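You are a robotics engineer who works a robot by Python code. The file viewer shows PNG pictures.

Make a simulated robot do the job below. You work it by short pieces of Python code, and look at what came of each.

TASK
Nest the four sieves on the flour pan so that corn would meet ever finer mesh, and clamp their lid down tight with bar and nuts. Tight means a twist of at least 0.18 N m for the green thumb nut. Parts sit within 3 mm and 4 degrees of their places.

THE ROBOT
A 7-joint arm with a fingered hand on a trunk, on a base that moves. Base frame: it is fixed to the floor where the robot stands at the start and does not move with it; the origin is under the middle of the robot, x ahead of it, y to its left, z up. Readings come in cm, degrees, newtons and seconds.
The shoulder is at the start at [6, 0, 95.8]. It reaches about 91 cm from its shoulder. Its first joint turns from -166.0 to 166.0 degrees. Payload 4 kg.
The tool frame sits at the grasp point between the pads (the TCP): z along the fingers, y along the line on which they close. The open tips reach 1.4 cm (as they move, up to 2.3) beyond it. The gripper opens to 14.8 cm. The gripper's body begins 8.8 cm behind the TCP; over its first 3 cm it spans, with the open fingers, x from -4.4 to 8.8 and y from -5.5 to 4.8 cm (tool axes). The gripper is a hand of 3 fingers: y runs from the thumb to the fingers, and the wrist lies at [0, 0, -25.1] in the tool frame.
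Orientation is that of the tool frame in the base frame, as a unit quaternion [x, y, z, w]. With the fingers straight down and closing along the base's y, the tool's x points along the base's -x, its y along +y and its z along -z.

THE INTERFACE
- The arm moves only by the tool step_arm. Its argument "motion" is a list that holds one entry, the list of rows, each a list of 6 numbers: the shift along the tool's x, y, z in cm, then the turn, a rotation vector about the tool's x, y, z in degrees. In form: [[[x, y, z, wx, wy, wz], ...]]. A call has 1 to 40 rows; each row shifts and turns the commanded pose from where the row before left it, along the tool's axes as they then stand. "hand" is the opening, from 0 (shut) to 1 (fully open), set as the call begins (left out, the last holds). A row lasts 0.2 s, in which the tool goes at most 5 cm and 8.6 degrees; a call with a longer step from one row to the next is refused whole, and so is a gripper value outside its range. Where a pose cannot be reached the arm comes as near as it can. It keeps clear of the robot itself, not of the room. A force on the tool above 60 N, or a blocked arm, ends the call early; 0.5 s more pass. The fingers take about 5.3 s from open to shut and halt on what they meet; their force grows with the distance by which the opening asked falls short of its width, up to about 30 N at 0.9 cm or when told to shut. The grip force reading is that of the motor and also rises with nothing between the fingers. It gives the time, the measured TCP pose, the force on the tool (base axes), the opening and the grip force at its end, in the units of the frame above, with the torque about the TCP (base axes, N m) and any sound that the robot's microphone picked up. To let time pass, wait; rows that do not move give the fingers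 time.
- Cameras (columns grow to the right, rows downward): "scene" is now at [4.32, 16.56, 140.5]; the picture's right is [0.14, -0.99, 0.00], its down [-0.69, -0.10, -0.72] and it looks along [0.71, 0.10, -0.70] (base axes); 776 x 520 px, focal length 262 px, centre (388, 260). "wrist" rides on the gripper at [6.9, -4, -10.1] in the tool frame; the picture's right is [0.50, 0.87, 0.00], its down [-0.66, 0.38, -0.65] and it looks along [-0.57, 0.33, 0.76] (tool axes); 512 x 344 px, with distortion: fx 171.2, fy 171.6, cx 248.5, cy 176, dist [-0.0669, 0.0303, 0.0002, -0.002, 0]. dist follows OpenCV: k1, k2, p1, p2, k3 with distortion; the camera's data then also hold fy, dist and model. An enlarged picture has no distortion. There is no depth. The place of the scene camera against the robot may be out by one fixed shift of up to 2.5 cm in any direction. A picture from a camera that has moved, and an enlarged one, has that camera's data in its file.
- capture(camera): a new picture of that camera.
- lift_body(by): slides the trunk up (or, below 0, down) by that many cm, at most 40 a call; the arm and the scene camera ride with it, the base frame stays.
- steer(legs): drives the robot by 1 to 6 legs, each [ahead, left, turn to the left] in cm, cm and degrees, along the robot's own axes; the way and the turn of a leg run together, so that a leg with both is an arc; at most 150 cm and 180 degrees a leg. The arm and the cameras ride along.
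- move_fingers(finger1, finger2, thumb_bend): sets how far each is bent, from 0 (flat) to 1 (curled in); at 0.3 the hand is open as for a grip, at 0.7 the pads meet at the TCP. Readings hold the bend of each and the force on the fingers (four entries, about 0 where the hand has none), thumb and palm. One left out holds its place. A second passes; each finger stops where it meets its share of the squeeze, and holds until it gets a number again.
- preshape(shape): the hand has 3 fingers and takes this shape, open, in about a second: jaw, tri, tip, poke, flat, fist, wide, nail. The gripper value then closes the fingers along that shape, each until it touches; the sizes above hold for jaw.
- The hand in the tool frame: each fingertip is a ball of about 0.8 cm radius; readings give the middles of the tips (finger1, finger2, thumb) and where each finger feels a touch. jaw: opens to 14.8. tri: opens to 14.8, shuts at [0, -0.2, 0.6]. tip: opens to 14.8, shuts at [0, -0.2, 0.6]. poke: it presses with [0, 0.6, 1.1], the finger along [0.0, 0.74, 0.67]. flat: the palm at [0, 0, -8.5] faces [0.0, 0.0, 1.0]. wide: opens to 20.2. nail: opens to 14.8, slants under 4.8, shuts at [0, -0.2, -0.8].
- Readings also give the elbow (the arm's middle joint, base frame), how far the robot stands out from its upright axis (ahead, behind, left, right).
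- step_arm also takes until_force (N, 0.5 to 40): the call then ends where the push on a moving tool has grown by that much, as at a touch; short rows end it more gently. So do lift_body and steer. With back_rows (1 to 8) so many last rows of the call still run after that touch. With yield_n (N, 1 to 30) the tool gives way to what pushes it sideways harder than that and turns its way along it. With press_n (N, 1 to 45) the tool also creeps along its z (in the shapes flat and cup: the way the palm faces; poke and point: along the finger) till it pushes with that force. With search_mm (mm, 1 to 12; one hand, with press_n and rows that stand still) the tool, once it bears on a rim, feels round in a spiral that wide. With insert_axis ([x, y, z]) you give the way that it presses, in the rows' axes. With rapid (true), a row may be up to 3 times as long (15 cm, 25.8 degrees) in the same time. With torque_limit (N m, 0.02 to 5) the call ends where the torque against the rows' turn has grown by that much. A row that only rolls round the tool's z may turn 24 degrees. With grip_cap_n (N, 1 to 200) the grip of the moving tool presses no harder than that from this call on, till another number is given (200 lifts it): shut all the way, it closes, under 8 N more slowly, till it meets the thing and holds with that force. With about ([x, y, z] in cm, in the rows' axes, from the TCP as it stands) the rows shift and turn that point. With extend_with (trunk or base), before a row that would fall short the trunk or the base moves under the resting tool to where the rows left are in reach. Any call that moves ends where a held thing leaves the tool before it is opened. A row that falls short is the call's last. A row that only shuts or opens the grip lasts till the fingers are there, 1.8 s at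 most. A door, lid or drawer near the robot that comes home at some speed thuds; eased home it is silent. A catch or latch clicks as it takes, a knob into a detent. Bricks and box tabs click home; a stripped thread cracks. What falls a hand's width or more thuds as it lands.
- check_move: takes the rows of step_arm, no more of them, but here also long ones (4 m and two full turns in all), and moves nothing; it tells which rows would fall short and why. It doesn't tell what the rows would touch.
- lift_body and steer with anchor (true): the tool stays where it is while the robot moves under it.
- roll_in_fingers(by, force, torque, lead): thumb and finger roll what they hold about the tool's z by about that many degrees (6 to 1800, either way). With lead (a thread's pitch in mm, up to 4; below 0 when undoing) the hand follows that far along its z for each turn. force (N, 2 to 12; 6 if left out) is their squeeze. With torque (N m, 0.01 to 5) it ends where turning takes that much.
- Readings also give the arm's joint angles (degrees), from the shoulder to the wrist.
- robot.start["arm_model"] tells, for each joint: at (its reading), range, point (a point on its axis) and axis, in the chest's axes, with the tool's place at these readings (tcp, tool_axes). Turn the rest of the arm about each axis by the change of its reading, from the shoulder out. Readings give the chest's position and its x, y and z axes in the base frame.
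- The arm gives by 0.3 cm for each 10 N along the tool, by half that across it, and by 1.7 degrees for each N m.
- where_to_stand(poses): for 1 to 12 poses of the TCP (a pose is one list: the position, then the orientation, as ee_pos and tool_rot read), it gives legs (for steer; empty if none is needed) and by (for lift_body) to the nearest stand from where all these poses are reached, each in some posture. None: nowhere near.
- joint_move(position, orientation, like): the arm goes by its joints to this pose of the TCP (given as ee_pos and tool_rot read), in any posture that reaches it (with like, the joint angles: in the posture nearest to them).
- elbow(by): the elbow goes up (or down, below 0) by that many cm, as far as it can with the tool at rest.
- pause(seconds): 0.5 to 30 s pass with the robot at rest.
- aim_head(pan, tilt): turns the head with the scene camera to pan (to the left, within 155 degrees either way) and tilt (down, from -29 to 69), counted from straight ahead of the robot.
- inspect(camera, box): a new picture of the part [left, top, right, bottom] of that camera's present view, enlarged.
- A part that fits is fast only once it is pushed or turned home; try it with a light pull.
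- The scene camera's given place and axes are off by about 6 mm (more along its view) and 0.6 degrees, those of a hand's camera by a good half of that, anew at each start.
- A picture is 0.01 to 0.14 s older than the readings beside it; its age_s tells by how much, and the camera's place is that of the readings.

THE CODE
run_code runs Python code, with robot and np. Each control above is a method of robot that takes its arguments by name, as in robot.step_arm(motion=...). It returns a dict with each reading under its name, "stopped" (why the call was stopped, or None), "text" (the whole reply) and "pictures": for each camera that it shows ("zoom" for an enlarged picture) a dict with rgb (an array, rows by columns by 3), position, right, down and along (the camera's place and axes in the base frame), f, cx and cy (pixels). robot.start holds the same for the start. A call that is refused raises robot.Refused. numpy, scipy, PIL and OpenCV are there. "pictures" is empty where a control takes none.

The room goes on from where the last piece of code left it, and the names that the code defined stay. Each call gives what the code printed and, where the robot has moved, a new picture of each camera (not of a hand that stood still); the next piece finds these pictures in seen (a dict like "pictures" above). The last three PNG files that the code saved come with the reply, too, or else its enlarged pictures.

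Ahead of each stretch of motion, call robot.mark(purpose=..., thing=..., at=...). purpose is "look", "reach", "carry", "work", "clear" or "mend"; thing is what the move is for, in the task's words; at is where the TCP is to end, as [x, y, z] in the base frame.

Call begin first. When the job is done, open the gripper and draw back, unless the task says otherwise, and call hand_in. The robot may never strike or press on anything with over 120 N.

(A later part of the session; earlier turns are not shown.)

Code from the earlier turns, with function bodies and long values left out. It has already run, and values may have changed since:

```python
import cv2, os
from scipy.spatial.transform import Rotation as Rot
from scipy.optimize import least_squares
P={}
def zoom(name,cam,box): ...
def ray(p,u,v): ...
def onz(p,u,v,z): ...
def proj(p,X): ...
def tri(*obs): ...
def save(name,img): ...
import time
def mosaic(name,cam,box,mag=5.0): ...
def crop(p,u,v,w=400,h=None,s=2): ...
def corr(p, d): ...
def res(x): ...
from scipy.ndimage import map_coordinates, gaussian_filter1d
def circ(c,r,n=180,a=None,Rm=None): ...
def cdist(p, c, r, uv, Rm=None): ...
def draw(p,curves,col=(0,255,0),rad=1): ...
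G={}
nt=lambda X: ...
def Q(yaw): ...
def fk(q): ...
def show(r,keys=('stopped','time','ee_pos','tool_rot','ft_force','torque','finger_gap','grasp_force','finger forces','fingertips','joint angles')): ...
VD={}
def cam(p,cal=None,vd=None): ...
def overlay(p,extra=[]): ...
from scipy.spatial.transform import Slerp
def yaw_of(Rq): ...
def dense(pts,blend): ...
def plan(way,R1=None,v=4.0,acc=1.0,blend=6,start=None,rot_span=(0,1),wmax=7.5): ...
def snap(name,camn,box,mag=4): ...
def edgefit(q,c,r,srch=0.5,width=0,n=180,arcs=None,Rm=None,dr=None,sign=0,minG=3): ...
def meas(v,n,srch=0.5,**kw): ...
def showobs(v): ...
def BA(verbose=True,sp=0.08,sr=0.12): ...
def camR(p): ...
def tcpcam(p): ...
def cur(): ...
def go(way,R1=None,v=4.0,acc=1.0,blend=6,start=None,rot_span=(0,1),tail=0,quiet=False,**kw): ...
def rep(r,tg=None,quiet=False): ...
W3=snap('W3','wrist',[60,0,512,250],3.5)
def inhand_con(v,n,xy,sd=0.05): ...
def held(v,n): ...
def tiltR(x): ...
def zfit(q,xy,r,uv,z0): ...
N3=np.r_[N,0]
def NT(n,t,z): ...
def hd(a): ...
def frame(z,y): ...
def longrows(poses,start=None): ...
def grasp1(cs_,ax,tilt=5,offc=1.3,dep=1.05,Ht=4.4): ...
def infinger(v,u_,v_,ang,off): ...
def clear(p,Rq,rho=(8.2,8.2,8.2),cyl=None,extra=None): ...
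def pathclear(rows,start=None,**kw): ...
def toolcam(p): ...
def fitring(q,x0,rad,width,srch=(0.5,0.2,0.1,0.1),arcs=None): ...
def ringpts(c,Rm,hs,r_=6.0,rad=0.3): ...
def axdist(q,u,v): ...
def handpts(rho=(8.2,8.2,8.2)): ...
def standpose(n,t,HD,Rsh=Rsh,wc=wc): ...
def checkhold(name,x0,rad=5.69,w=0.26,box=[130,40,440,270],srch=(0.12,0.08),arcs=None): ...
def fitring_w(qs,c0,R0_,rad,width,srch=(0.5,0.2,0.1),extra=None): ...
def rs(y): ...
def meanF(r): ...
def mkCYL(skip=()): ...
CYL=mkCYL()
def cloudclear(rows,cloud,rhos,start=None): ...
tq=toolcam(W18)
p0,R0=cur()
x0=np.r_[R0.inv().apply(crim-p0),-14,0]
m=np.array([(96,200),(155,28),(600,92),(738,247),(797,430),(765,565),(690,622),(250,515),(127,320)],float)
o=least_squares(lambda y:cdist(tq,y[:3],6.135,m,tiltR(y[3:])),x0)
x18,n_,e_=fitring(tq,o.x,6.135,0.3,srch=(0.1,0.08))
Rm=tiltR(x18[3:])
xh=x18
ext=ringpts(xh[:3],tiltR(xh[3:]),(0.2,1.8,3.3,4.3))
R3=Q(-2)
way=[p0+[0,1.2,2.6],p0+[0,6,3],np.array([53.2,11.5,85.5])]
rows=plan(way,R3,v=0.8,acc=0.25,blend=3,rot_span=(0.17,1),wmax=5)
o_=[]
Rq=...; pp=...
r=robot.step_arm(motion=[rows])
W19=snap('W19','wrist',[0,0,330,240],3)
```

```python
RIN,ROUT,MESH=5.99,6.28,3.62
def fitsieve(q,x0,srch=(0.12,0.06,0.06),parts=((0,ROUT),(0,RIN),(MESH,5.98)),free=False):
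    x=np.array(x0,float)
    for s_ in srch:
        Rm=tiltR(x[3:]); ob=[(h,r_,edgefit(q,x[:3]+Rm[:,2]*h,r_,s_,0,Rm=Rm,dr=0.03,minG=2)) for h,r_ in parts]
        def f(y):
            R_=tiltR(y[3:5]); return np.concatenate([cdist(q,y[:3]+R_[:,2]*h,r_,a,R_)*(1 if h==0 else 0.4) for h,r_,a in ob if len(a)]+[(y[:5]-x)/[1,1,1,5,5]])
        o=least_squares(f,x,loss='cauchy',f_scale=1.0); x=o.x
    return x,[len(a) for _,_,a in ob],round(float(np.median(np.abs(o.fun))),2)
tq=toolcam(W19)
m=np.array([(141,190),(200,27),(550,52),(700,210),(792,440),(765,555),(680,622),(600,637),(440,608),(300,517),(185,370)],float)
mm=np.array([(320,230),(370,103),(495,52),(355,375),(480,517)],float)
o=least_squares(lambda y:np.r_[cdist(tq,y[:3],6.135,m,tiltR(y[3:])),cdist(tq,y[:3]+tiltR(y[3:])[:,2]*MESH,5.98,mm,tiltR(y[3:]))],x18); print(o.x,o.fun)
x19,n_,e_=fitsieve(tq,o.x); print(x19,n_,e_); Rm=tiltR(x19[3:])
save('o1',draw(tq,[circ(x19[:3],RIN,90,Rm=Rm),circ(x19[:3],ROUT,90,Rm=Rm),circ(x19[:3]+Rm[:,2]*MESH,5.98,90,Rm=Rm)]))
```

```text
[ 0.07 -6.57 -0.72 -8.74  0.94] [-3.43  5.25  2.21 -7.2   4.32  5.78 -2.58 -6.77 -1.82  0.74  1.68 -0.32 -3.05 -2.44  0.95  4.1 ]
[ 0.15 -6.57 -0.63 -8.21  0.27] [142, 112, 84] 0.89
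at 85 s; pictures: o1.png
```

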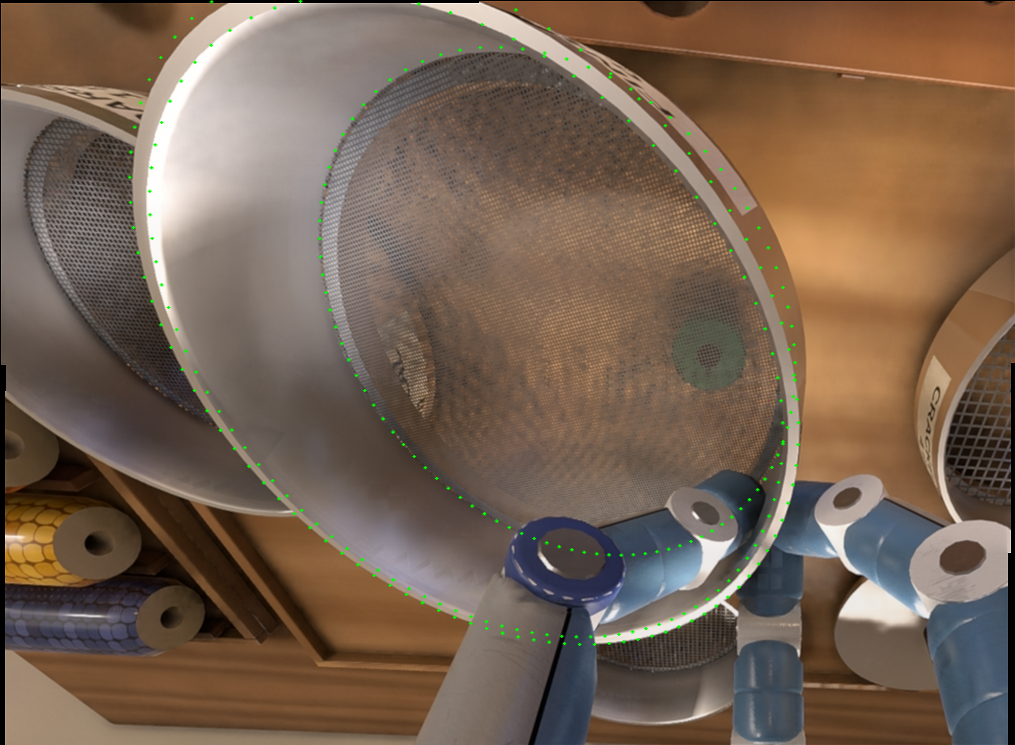

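```python
from scipy.optimize import minimize
from scipy.ndimage import gaussian_filter
def gradimg(img,sig):
    im=img.astype(np.float32); return [np.stack([gaussian_filter(im[...,k],sig,order=o) for k in range(3)],-1)*sig for o in((0,1),(1,0))]
def edgescore(q,curves,GI,sat=2.5):
    tot=0
    for X,wt in curves:
        uv=proj(q,X); tg=np.roll(uv,-1,0)-np.roll(uv,1,0); nr=np.c_[tg[:,1],-tg[:,0]]; nr/=np.linalg.norm(nr,axis=1)[:,None]
        mx,my=uv[:,0].astype(np.float32)[None],uv[:,1].astype(np.float32)[None]
        gx=np.stack([map_coordinates(GI[0][...,k],[uv[:,1],uv[:,0]],order=1) for k in range(3)],-1); gy=np.stack([map_coordinates(GI[1][...,k],[uv[:,1],uv[:,0]],order=1) for k in range(3)],-1)
        gn=np.linalg.norm(gx*nr[:,:1]+gy*nr[:,1:],axis=1); gt=np.linalg.norm(-gx*nr[:,1:]+gy*nr[:,:1],axis=1); g=np.maximum(gn-1.5*gt,0)
        tot+=wt*np.mean(g/(g+sat))
    return tot
def fitdirect(q,x0,parts=((0,ROUT,1),(0,RIN,1),(MESH,5.98,0.5)),tries=14,spread=(.12,.12,.15,1.5,1.5),seed=0,sigs=(3,1.3)):
    rng=np.random.default_rng(seed); sp=np.array(spread); GI={s_:gradimg(q['rgb'],s_) for s_ in sigs}
    def f(y,s_):
        x=x0+y*sp; R_=tiltR(x[3:]); return -edgescore(q,[(circ(x[:3]+R_[:,2]*h,r_,160,Rm=R_),w_) for h,r_,w_ in parts],GI[s_])
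    out=[]
    for k in range(tries):
        y=rng.normal(size=5)*(k>0)
        for s_,st in zip(sigs,(0.6,0.2)):
            o=minimize(f,y,args=(s_,),method='Nelder-Mead',options={'initial_simplex':y+np.vstack([np.zeros(5),np.eye(5)*st]),'xatol':0.02,'fatol':1e-4,'maxfev':350}); y=o.x
        out.append((o.fun,x0+y*sp))
    out.sort(key=lambda a:a[0]); return out[0][1],[round(-a,3) for a,_ in out[:5]]
o=least_squares(lambda y:cdist(tq,y[:3],6.135,m,tiltR(y[3:])),x19); print(o.x,o.fun)
t=time.time(); x19,sc_=fitdirect(tq,o.x); print(x19,sc_,time.time()-t); Rm=tiltR(x19[3:])
def svcurves(x): 
    Rm=tiltR(x[3:]); return [circ(x[:3],RIN,90,Rm=Rm),circ(x[:3],ROUT,90,Rm=Rm),circ(x[:3]+Rm[:,2]*MESH,5.98,90,Rm=Rm)]
save('o1',draw(tq,svcurves(x19)))
```

```text
[ 0.07 -6.53 -0.74 -8.36  1.94] [-5.43  2.23  3.18 -6.92  2.65  4.21 -2.18 -4.74  1.44  3.48  2.57]
[ 0.08 -6.48 -0.61 -7.45  0.31] [np.float64(1.53), np.float64(1.521), np.float64(1.521), np.float64(1.496), np.float64(1.489)] 2.504054546356201
at 85 s; pictures: o1.png
```

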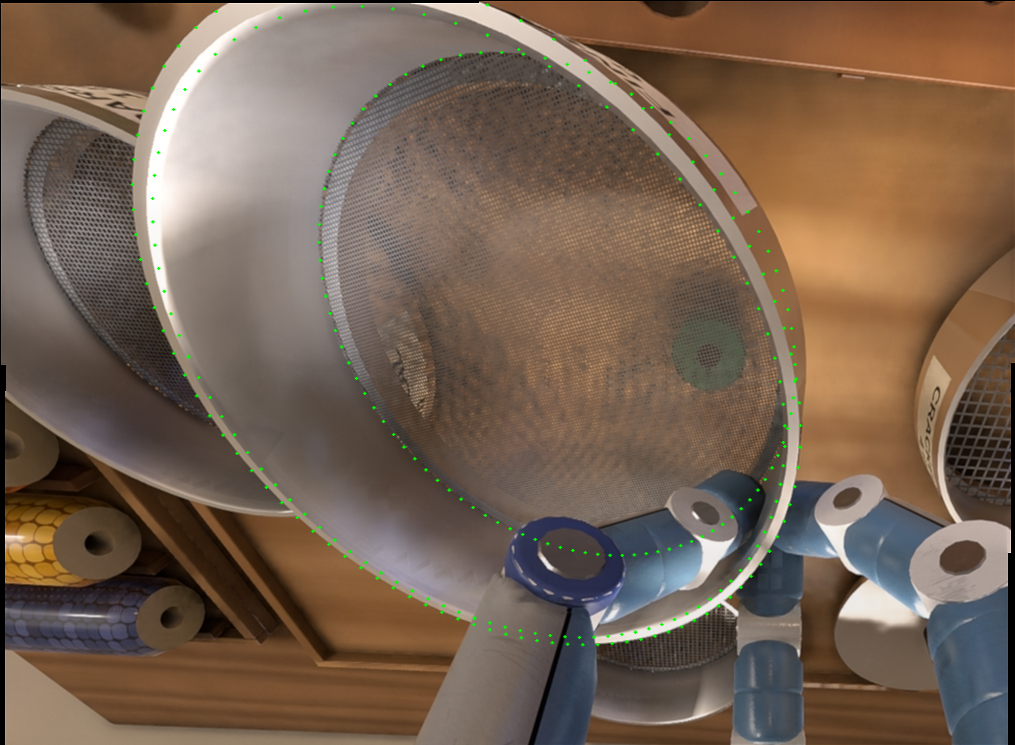

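```python
def planobj(way,R1,off,start=None,**kw):
    p0,R0=start or cur(); off=np.array(off,float)
    rows=plan(way,R1,start=(p0+R0.apply(off),R0),**kw); out=[]
    for r_ in rows:
        out.append([float(x) for x in np.r_[np.array(r_[:3])+off-Rot.from_rotvec(r_[3:],degrees=True).apply(off),r_[3:]]])
    return out
def endpose(rows,start=None):
    p,Rq=start or cur()
    for r_ in rows: p=p+Rq.apply(r_[:3]); Rq=Rq*Rot.from_rotvec(r_[3:],degrees=True)
    return p,Rq
def run(rows,**kw):
    tg=endpose(rows)[0]; r=robot.step_arm(motion=[rows],**kw); rep(r,tg); return r
xh=x19; Rsh=Rot.from_matrix(tiltR(xh[3:])); sk=xh[:3]+Rsh.apply([0,0,4.55]); ext=ringpts(xh[:3],tiltR(xh[3:]),(0.2,1.8,3.3,4.3))
Rn=Q(87)*Rsh.inv(); pn,ptt=nt(G['pan']); print(pn,ptt)
way=[NT(53,0,83.3),NT(54.5,ptt,83),NT(59.5,ptt,82.2)]
rows=planobj(way,Rn,sk,v=2.2,acc=0.4,blend=5,rot_span=(0,0.85),wmax=6)
print(len(rows),{k:v for k,v in pathclear(rows,rho=(1,1,1),extra=ext,cyl=CYL).items() if v<4},robot.check_move(motion=[rows])['text'])
fin=np.r_[G['pan'][:2],78.66]-Rn.apply(sk); print(clear(fin,Rn,rho=(3,3,3),extra=ext))
robot.mark(purpose='carry',thing='fine meal sieve (0.5 mm)',at=[float(x) for x in fin])
r=run(rows)
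W20=snap('W20','wrist',[0,0,400,260],3)
x20,sc_=fitdirect(toolcam(W20),xh); print(x20,sc_[:2])
p0,R0=cur()
save('o1',draw(cam(W20),[p0+R0.apply(c) for c in svcurves(x20)]+[circ(G[n][:3],G[n][3],90) for n in('pan','lid','stFL','stFR')]))
```

```text
67.15117494840742 24.97373161207338
26 {'crack': 3.4, 'coarse': 1.9, 'tape': 2.6, 'nose': 3.5} every row is in reach
fingertips at the last pose, as now bent (base frame): [[37.9, 46.0, 85.0], [38.0, 47.0, 85.0], [39.3, 46.5, 84.9]]
{'postL': 1.3, 'postR': 1.3}
stopped: None; time: 90.9; ee_pos: [38.53, 46.43, 85.41]; tool_rot: [-0.688, 0.723, -0.045, 0.044]; ft_force: [0.2, 0.2, -1.4]; torque: [0.0, 0.13, -0.02]; finger_gap: 0.11; grasp_force: 19.9; finger forces: [0.0, 0.0, 0.0, 0.1, 20.1, 0.0]; fingertips: [[0.52, 0.57, 0.27], [-0.44, 0.6, 0.34], [-0.04, -0.66, 0.61]]; joint angles: [-39.9, 39.6, -8.0, 105.5, -2.1, 31.3, -118.8]
   camTCP [38.34 46.53 85.37] rot [-5.69 -5.6  87.07] err ee [-0.14 -0.24  0.1 ] err cam [-0.33 -0.13  0.06] ['touch: [-, -, [-0.08, -0.33, 0.57]]']
[ 0.11 -6.54 -0.53 -8.11  0.3 ] [np.float64(1.651), np.float64(1.65)]
at 91 s; pictures: scene, wrist, o1.png
```

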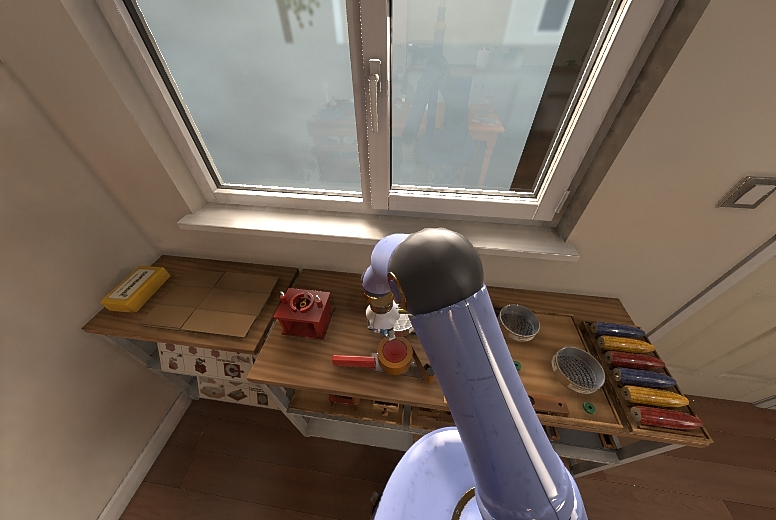

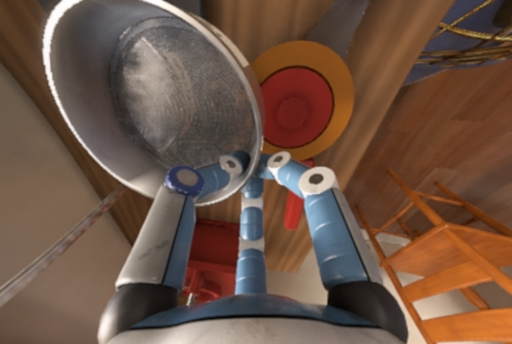

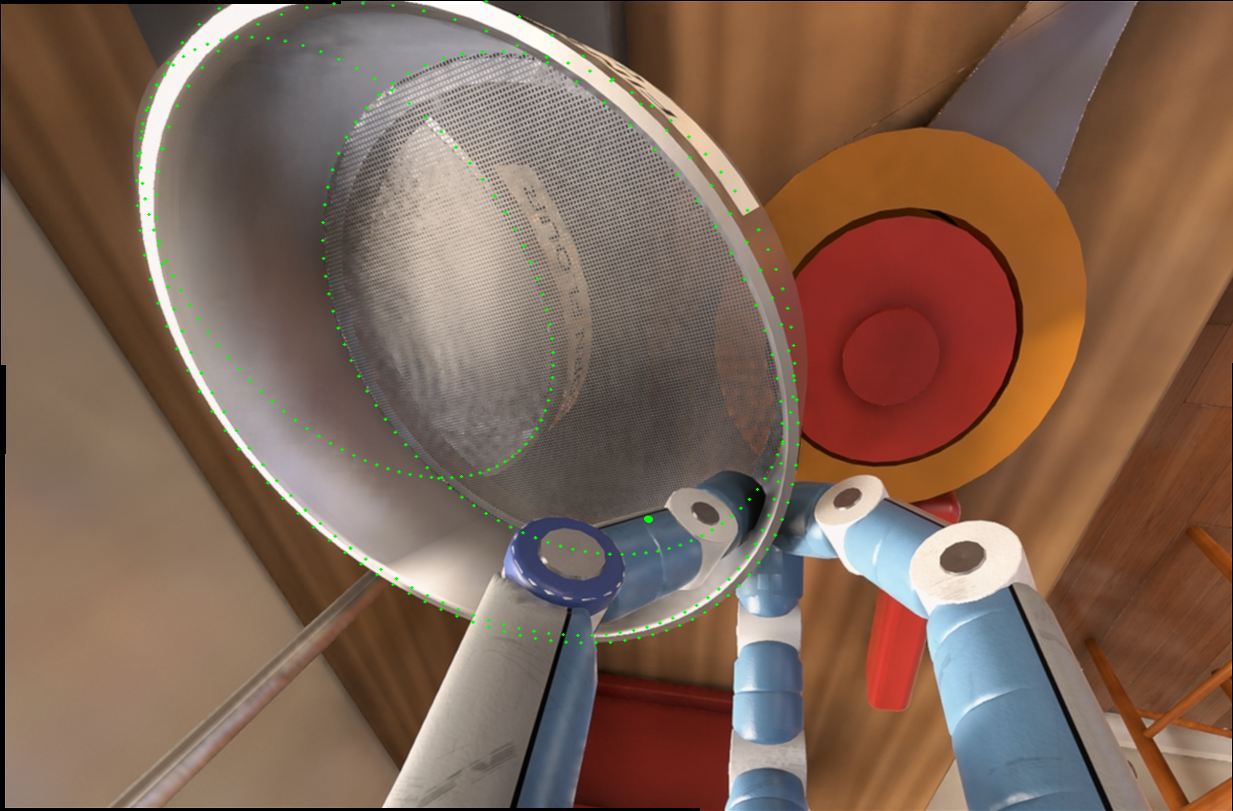

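```python
xh=(x20*2+x19)/3; Rsh=Rot.from_matrix(tiltR(xh[3:])); sk=xh[:3]+Rsh.apply([0,0,4.55]); Rn=Q(87)*Rsh.inv()
rows=planobj([np.r_[G['pan'][:2],81.2]-N3*1.5,np.r_[G['pan'][:2],80.2]],Rn,sk,v=1.3,acc=0.35,blend=2)
r=run(rows)
W21=snap('W21','wrist',[0,0,400,300],3)
x21,sc_=fitdirect(toolcam(W21),xh); print(x21,sc_[:2])
p0,R0=cur()
def line(a,b,n=40): return np.array(a)+np.linspace(0,1,n)[:,None]*(np.array(b)-np.array(a))
def standcurves(): return [circ(G[n][:3],G[n][3],90) for n in('pan','lid','stFL','stFR')]+[line(G['stFL'][:3],G['stFR'][:3])]+[line(G[n][:3],np.r_[G[n][:2],75.5]) for n in('postL','postR')]
save('o1',draw(cam(W21),standcurves()))
S21=snap('S21','scene',[345,255,474,341],6)
save('o2',draw(crop(cam(S21,vd=VD['S1']),330,270,400,400,2.2),[p0+R0.apply(c) for c in svcurves(x21)[1:2]]+[circ(G['pan'][:3],6.28,90)]))
```

```text
stopped: None; time: 93.4; ee_pos: [45.78, 49.83, 83.35]; tool_rot: [-0.687, 0.723, -0.05, 0.049]; ft_force: [-0.4, 0.5, -1.1]; torque: [-0.01, 0.07, 0.0]; finger_gap: 0.11; grasp_force: 19.7; finger forces: [0.1, 0.0, 0.0, 0.0, 20.1, 0.1]; fingertips: [[0.52, 0.57, 0.27], [-0.44, 0.6, 0.34], [-0.04, -0.66, 0.61]]; joint angles: [-33.3, 50.1, -6.1, 88.2, -2.8, 37.2, -122.6]
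   camTCP [45.79 49.71 83.24] rot [-6.24 -6.18 86.98] err ee [0.1  0.16 0.04] err cam [ 0.11  0.04 -0.06] ['touch: [-, -, [0.03, -0.34, 0.62]]']
[ 0.09 -6.49 -0.49 -7.56  0.32] [np.float64(1.46), np.float64(1.457)]
at 93 s; pictures: scene, wrist, o1.png, o2.png
```

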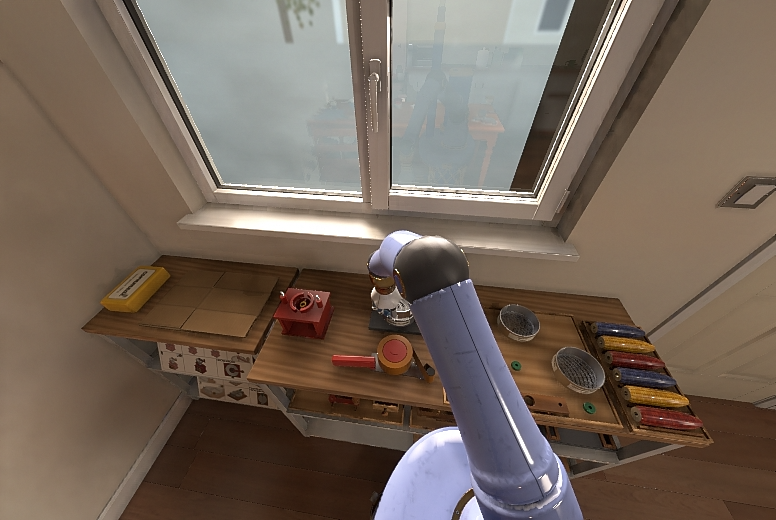

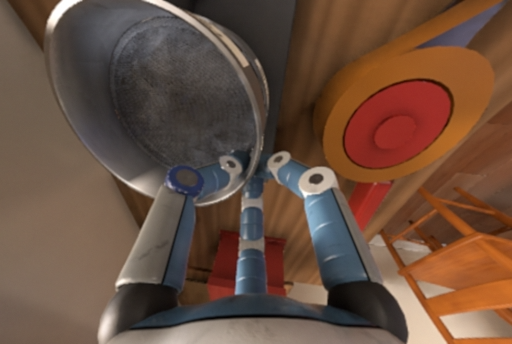

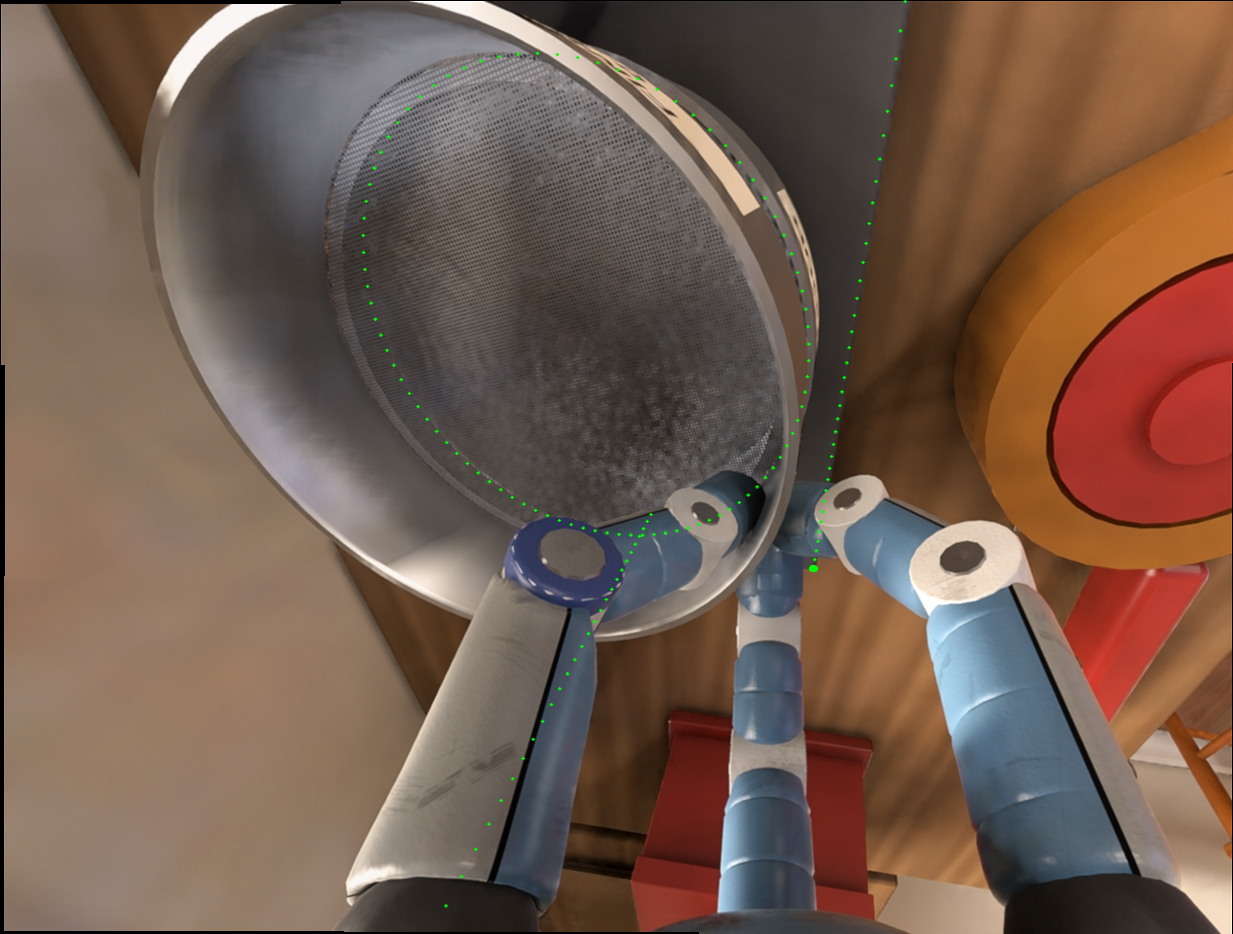

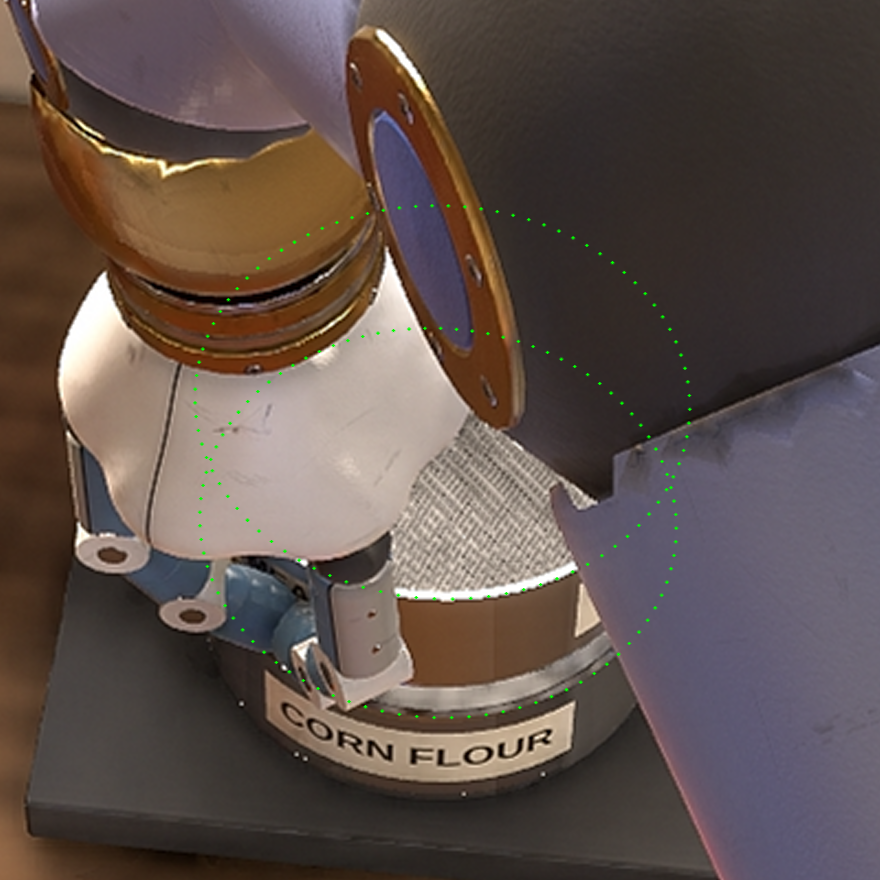

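```python
xh=(x21*2+x20)/3; Rsh=Rot.from_matrix(tiltR(xh[3:])); sk=xh[:3]+Rsh.apply([0,0,4.55]); p0,R0=cur(); s_w=p0+R0.apply(sk); print('skirt',s_w,'pan',G['pan'][:3],'axis',(R0*Rsh).apply([0,0,1]))
d=np.r_[G['pan'][:2]-s_w[:2],0]
r=go([p0+d+[0,0,-0.25],p0+d+[0,0,78.56-s_w[2]]],v=0.2,acc=0.1,blend=0.2,until_force=3.5)
W22=snap('W22','wrist',[0,0,330,240],3)
x22,sc_=fitdirect(toolcam(W22),xh); print(x22,sc_[:2]); p0,R0=cur(); print('rim',p0+R0.apply(x22[:3]),'axis',R0.apply(tiltR(x22[3:])[:,2]))
S22=snap('S22','scene',[345,255,474,341],6)
save('o1',draw(toolcam(W22),svcurves(x22))); save('o2',crop(S22,330,330,300,240,3)['rgb'])
```

```text
skirt [52.17 49.28 80.09] pan [52.05 49.24 79.66] axis [ 0. -0. -1.]
stopped: stopped in row 10: the force on the tool changed by as much as was asked; the commanded pose now lies on the row's line, as far along as the tool got; time: 95.9; ee_pos: [45.68, 49.69, 81.94]; tool_rot: [-0.687, 0.723, -0.049, 0.05]; ft_force: [-0.2, -0.1, -0.7]; torque: [-0.03, 0.11, 0.02]; finger_gap: 0.11; grasp_force: 19.8; finger forces: [0.0, 0.0, 0.1, 0.0, 20.1, 0.1]; fingertips: [[0.52, 0.57, 0.27], [-0.44, 0.6, 0.34], [-0.04, -0.66, 0.61]]; joint angles: [-33.2, 51.5, -6.0, 88.2, -3.0, 35.7, -122.2]
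   camTCP [45.7  49.64 81.97] rot [-6.2  -6.29 86.86] err ee [0.01 0.03 0.23] err cam [ 0.03 -0.02  0.26] ['touch: [-, -, [-0.03, -0.32, 0.61]]']
[ 0.11 -6.51 -0.5  -7.41  0.05] [np.float64(1.456), np.float64(1.455)]
rim [52.06 49.19 83.37] axis [ 0.01  0.   -1.  ]
at 96 s; pictures: scene, wrist, o1.png, o2.png
```

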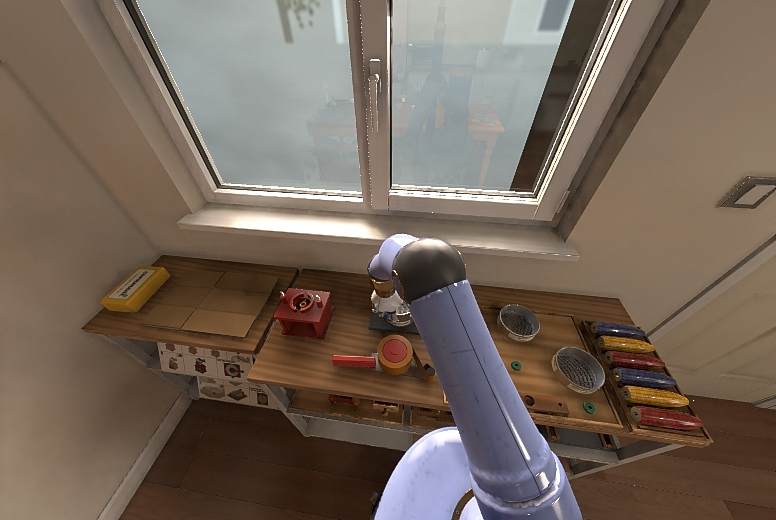

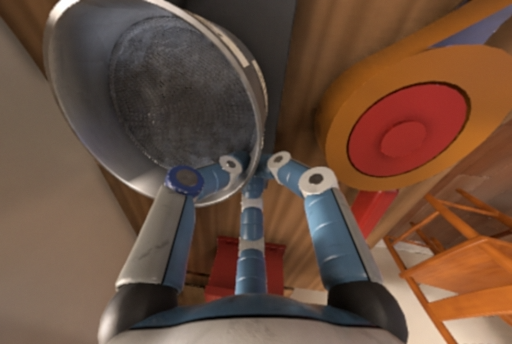

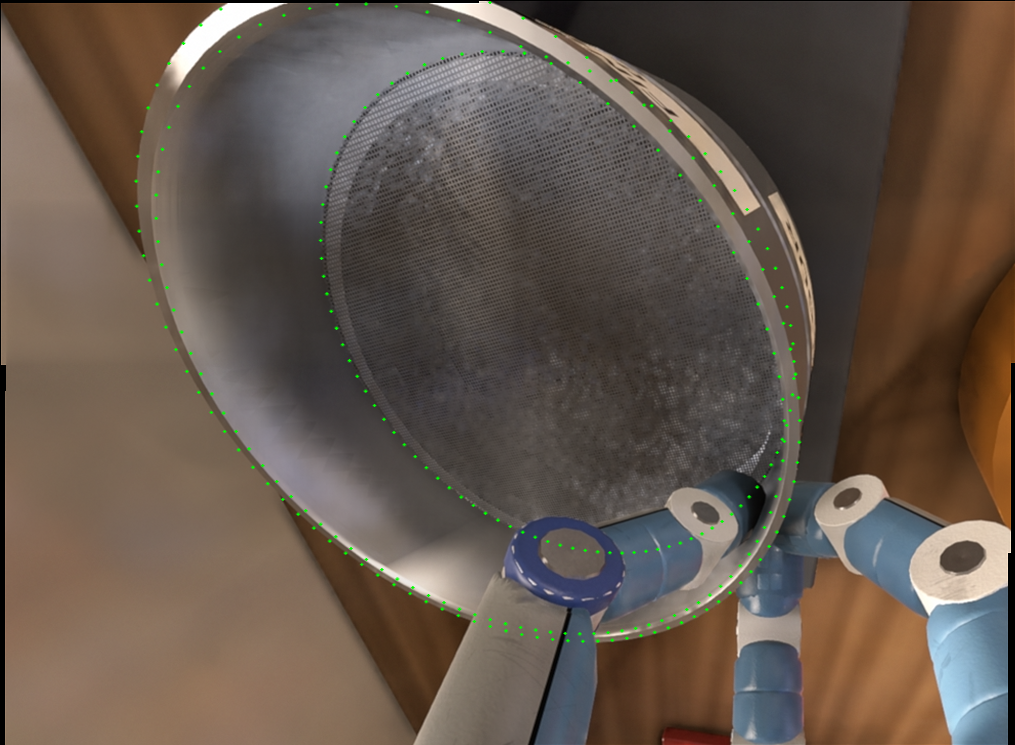

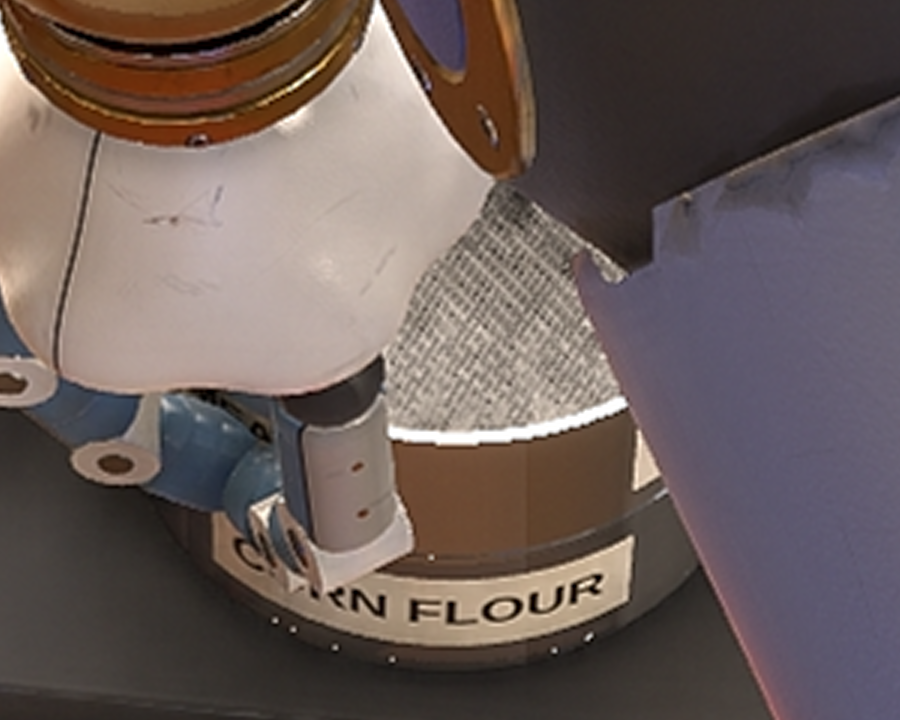

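```python
XG=np.array([0,-6.58,-0.45]); Rn=Q(87)*Rot.from_rotvec([7.6,0,0],degrees=True)
def gpose(n): return G[n][:3]-Rn.apply(XG)
p0,R0=cur()
robot.mark(purpose='clear',thing='fine meal sieve (0.5 mm)',at=[float(x) for x in p0+[-0.5,0,4.5]])
r=robot.step_arm(motion=[[[0]*6]],hand=0.22); rep(r)
pg=gpose('coarse'); print(pg,{k:v for k,v in clear(pg,Rn,rho=(2.5,)*3,cyl=mkCYL(['coarse'])).items() if v<2})
way=[p0+[-0.5,0,6],NT(50,10,89),pg+[-0.8,0.8,9],pg+[0,0,4.2]]
rows=plan(way,Rn,v=3.2,acc=0.55,blend=4); print(len(rows),{k:v for k,v in pathclear(rows,rho=(2.5,)*3,cyl=CYL).items() if v<4})
robot.mark(purpose='reach',thing='coarse meal sieve (1 mm)',at=[float(x) for x in pg])
r=run(rows)
W23=snap('W23','wrist',[0,0,400,240],3); p0,R0=cur()
def intool(c,p0,R0):
    a=R0.inv().apply([0,0,-1.]); return np.r_[R0.inv().apply(c-p0),np.degrees(-np.arcsin(a[1])),np.degrees(np.arcsin(a[0]))]
x0=intool(G['coarse'][:3],p0,R0); x23,sc_=fitdirect(toolcam(W23),x0); print(x0,x23,sc_[:2],p0+R0.apply(x23[:3]),G['coarse'])
S23=snap('S23','scene',[345,255,474,341],6); s23=cam(S23,vd=VD['S1'])
save('o1',draw(toolcam(W23),svcurves(x23))); save('o2',draw(crop(s23,330,270,400,440,2),[circ(G['pan'][:3]+[0,0,3.58],6.135,60)]))
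```

```text
stopped: None; time: 97.3; ee_pos: [45.69, 49.71, 81.91]; tool_rot: [-0.687, 0.723, -0.05, 0.049]; ft_force: [-0.2, -0.1, 0.1]; torque: [0.02, -0.01, 0.04]; finger_gap: 3.23; grasp_force: 0.1; finger forces: [0.0, 0.1, 0.1, 0.0, 0.0, 0.1]; fingertips: [[1.97, 1.12, 0.59], [-2.1, 1.18, 0.62], [0.0, -2.42, 0.62]]; joint angles: [-33.3, 51.6, -6.0, 88.1, -3.0, 35.7, -122.2]
   camTCP [45.7  49.65 81.94] rot [-6.2  -6.28 86.86] ['mean force: [0.14, -0.11, 0.35]']
[53.13 -5.72 77.97] {'nutB': 0.6, 'bar8': 1.7}
26 {'coarse': 1.6, 'postL': 2.9, 'tape': 2.8}
stopped: None; time: 103.0; ee_pos: [53.08, -5.75, 82.02]; tool_rot: [-0.687, 0.723, -0.047, 0.048]; ft_force: [-0.2, 0.1, -0.3]; torque: [0.01, -0.04, 0.0]; finger_gap: 3.23; grasp_force: 0.1; finger forces: [0.1, 0.0, 0.0, 0.0, 0.0, 0.0]; fingertips: [[2.09, 1.24, 0.54], [-2.08, 1.31, 0.64], [0.0, -2.42, 0.62]]; joint angles: [68.5, 45.6, 32.2, 113.2, -48.1, 26.5, -156.8]
   camTCP [53.05 -5.79 81.93] rot [-6.   -6.2  86.92] err ee [-0.05 -0.03 -0.15] err cam [-0.08 -0.06 -0.24] []
[-0.04 -6.12  3.51 -7.82  0.33] [ 0.04 -6.21  3.56 -8.06 -0.46] [np.float64(1.704), np.float64(1.687)] [59.68 -6.15 79.25] [59.58 -6.06 79.29  6.13]
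at 103 s; pictures: scene, wrist, o1.png, o2.png
```

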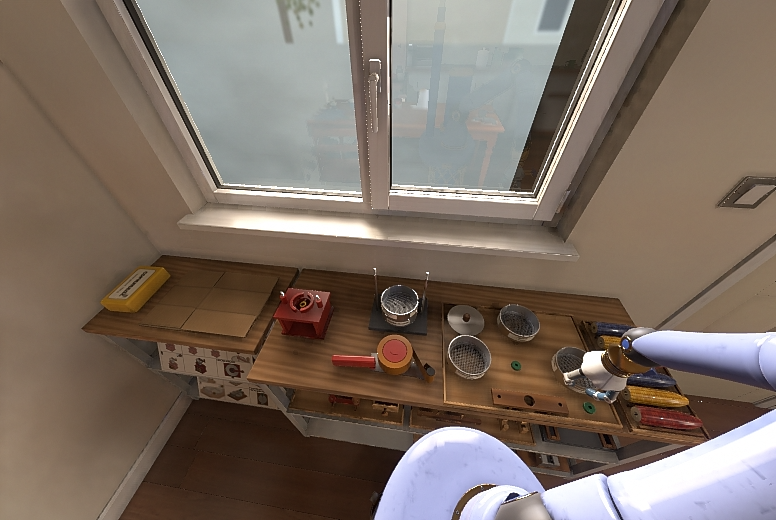

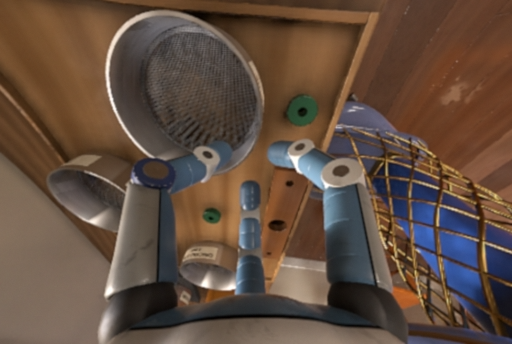

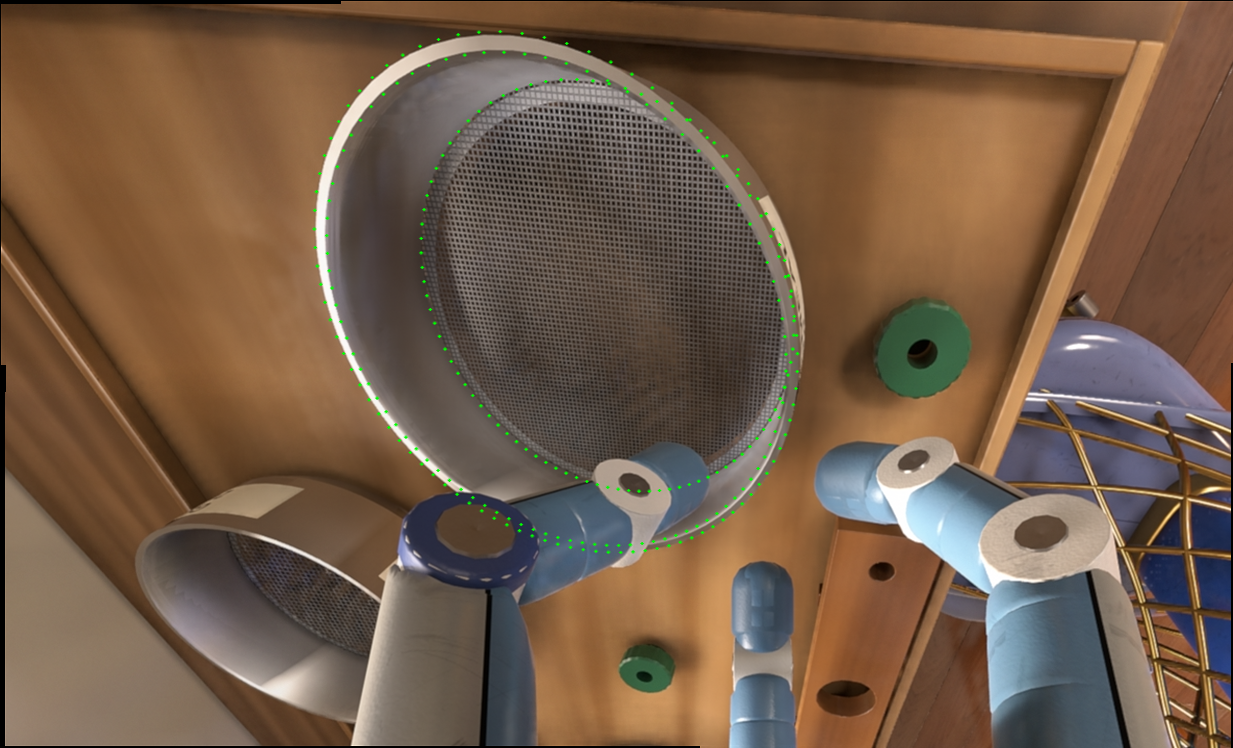

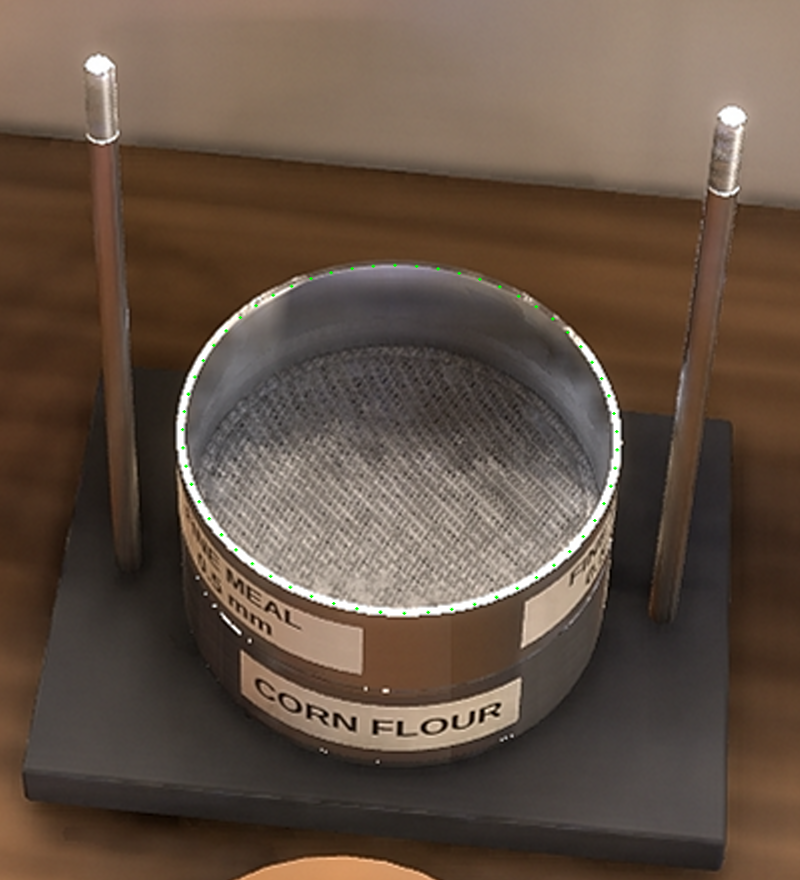

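```python
def pinch(n,c=None):
    pg=(G[n][:3] if c is None else c)-Rn.apply(XG)
    r=go([pg],Rn,v=1.0,acc=0.4,until_force=5)
    assert not r['stopped']
    r=robot.step_arm(motion=[[[0]*6]],hand=0.0,grip_cap_n=20); rep(r)
    if r['grasp_force']<17: r=robot.step_arm(motion=[[[0]*6]*2]); rep(r)
    assert r['grasp_force']>17
    return r
def look(name,x0,tries=14,spread=(.12,.12,.15,1.5,1.5)):
    p=snap(name,'wrist',[0,0,400,260],3); x,sc_=fitdirect(toolcam(p),np.array(x0,float),tries=tries,spread=spread); p0,R0=cur(); Rm=tiltR(x[3:])
    print('in hand',x,sc_[:2],'rim',p0+R0.apply(x[:3]),'skirt',p0+R0.apply(x[:3]+Rm[:,2]*4.55),'tilt',np.degrees(R0.apply(Rm[:,2])[:2]))
    return x
pinch('coarse',np.array([59.63,-6.1,79.29]))
x24=look('W24',[0,-6.5,-0.5,-7.6,0])
save('o1',draw(toolcam(P['W24']),svcurves(x24)))
```

```text
stopped: None; time: 105.3; ee_pos: [53.24, -5.76, 78.11]; tool_rot: [-0.688, 0.723, -0.047, 0.043]; ft_force: [-0.2, -1.3, -0.3]; torque: [0.02, -0.01, 0.02]; finger_gap: 3.23; grasp_force: 0.0; finger forces: [0.0, 0.0, 0.0, 0.0, 0.1, 0.0]; fingertips: [[2.09, 1.24, 0.54], [-2.08, 1.31, 0.64], [0.0, -2.42, 0.62]]; joint angles: [64.2, 50.3, 27.0, 111.3, -52.0, 22.8, -153.1]
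   camTCP [53.33 -5.79 78.06] rot [-5.8  -5.55 86.97] err ee [0.06 0.   0.14] err cam [ 0.15 -0.03  0.08] []
stopped: None; time: 107.4; ee_pos: [53.24, -5.76, 78.06]; tool_rot: [-0.688, 0.723, -0.046, 0.043]; ft_force: [0.7, 0.8, -1.1]; torque: [-0.01, 0.06, -0.02]; finger_gap: 0.37; grasp_force: 20.0; finger forces: [0.0, 0.0, 0.0, 0.0, 17.1, 0.0]; fingertips: [[0.56, 0.42, 0.52], [-0.55, 0.38, 0.41], [0.05, -0.89, 0.51]]; joint angles: [64.1, 50.4, 27.1, 111.2, -51.9, 23.0, -153.2]
   camTCP [53.38 -5.79 78.06] rot [-5.7  -5.51 86.99] ['mean force: [-0.13, -0.17, 0.11]', 'touch: [-, -, [-0.09, -0.39, 0.43]]']
in hand [-0.09 -6.65 -0.5  -7.71  0.31] [np.float64(1.533), np.float64(1.531)] rim [59.9  -6.03 79.39] skirt [59.86 -6.05 74.84] tilt [-0.54 -0.21]
at 107 s; pictures: scene, wrist, o1.png
```

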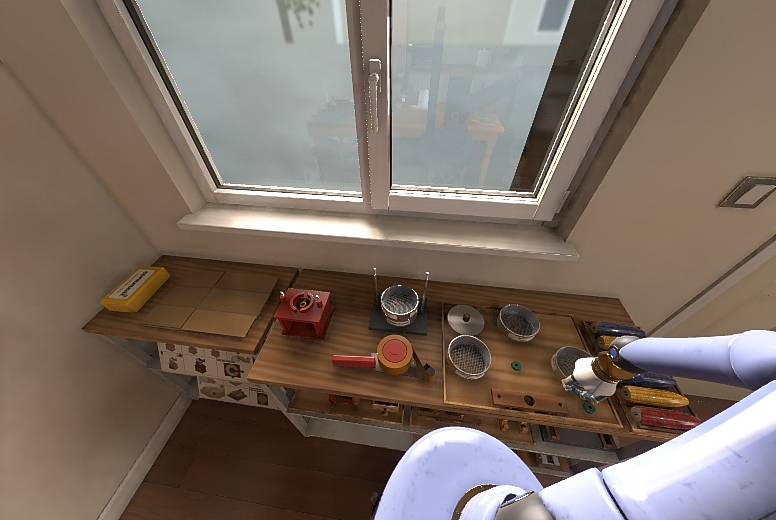

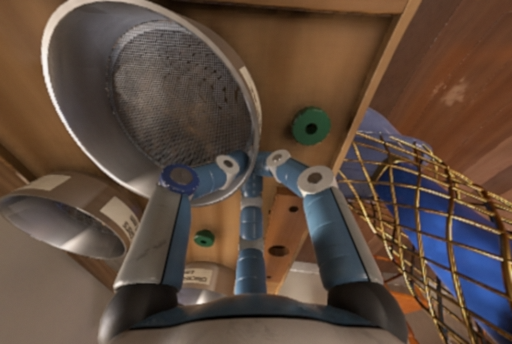

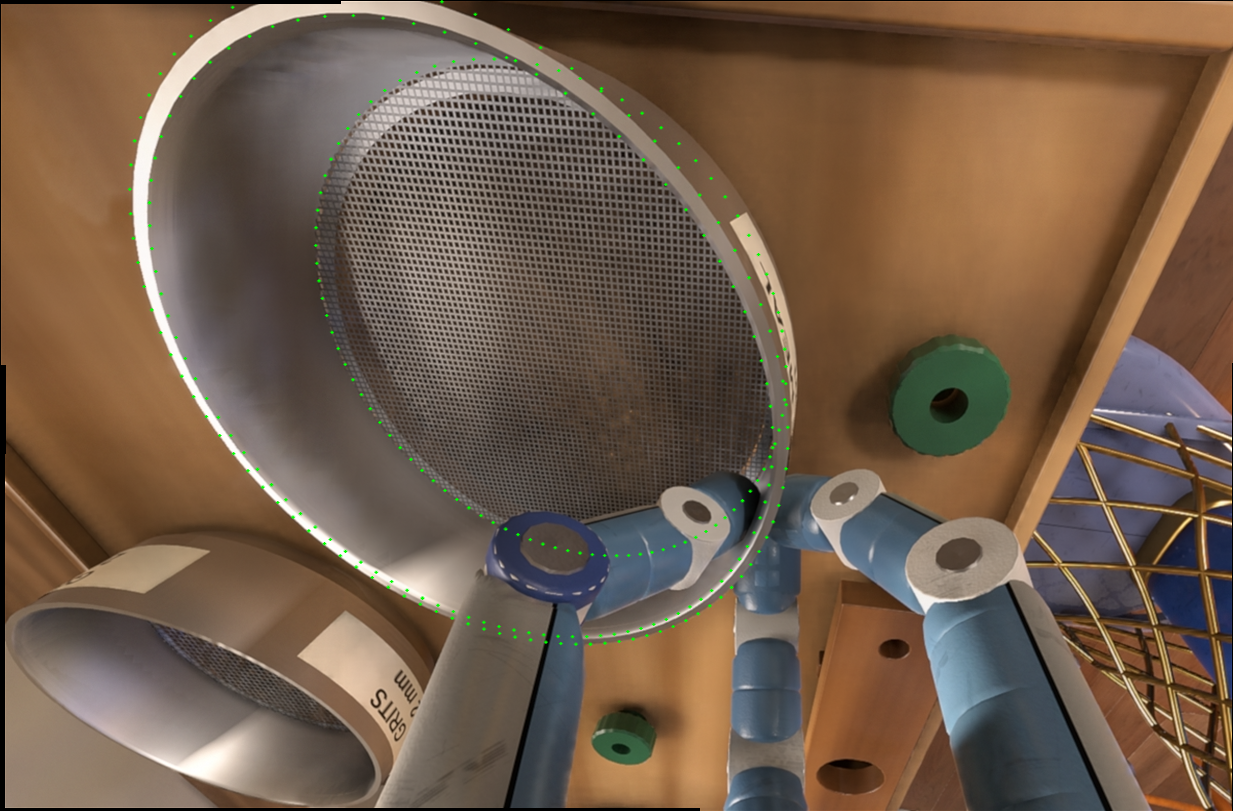

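```python
tq=toolcam(P['W24'])
def unroll(q,x,r0=5.4,r1=6.9,h=0):
    Rm=tiltR(x[3:]); th=np.linspace(0,2*np.pi,1440,endpoint=False); rr=np.linspace(r0,r1,150)
    E=np.stack([np.cos(th),np.sin(th),0*th],1)@Rm.T; X=x[:3]+Rm[:,2]*h+E[None]*rr[:,None,None]; uv=proj(q,X.reshape(-1,3)).reshape(150,1440,2).astype(np.float32)
    return cv2.remap(q['rgb'],uv[...,0],uv[...,1],cv2.INTER_LINEAR)
xb,sc_=fitdirect(tq,x24,tries=60,spread=(.15,.15,.25,2.5,2.5),sigs=(5,1.5)); print(xb,sc_)
save('o1',np.vstack([unroll(tq,x24),unroll(tq,xb),unroll(toolcam(W19),x19),unroll(toolcam(W23),x23),unroll(toolcam(W3),np.r_[held('W3','fine_h'),0,0])]))
save('o2',draw(tq,svcurves(xb)))
```

```text
[-0.14 -6.59 -0.45 -6.86  0.02] [np.float64(1.599), np.float64(1.599), np.float64(1.582), np.float64(1.582), np.float64(1.582)]
at 107 s; pictures: o1.png, o2.png
```

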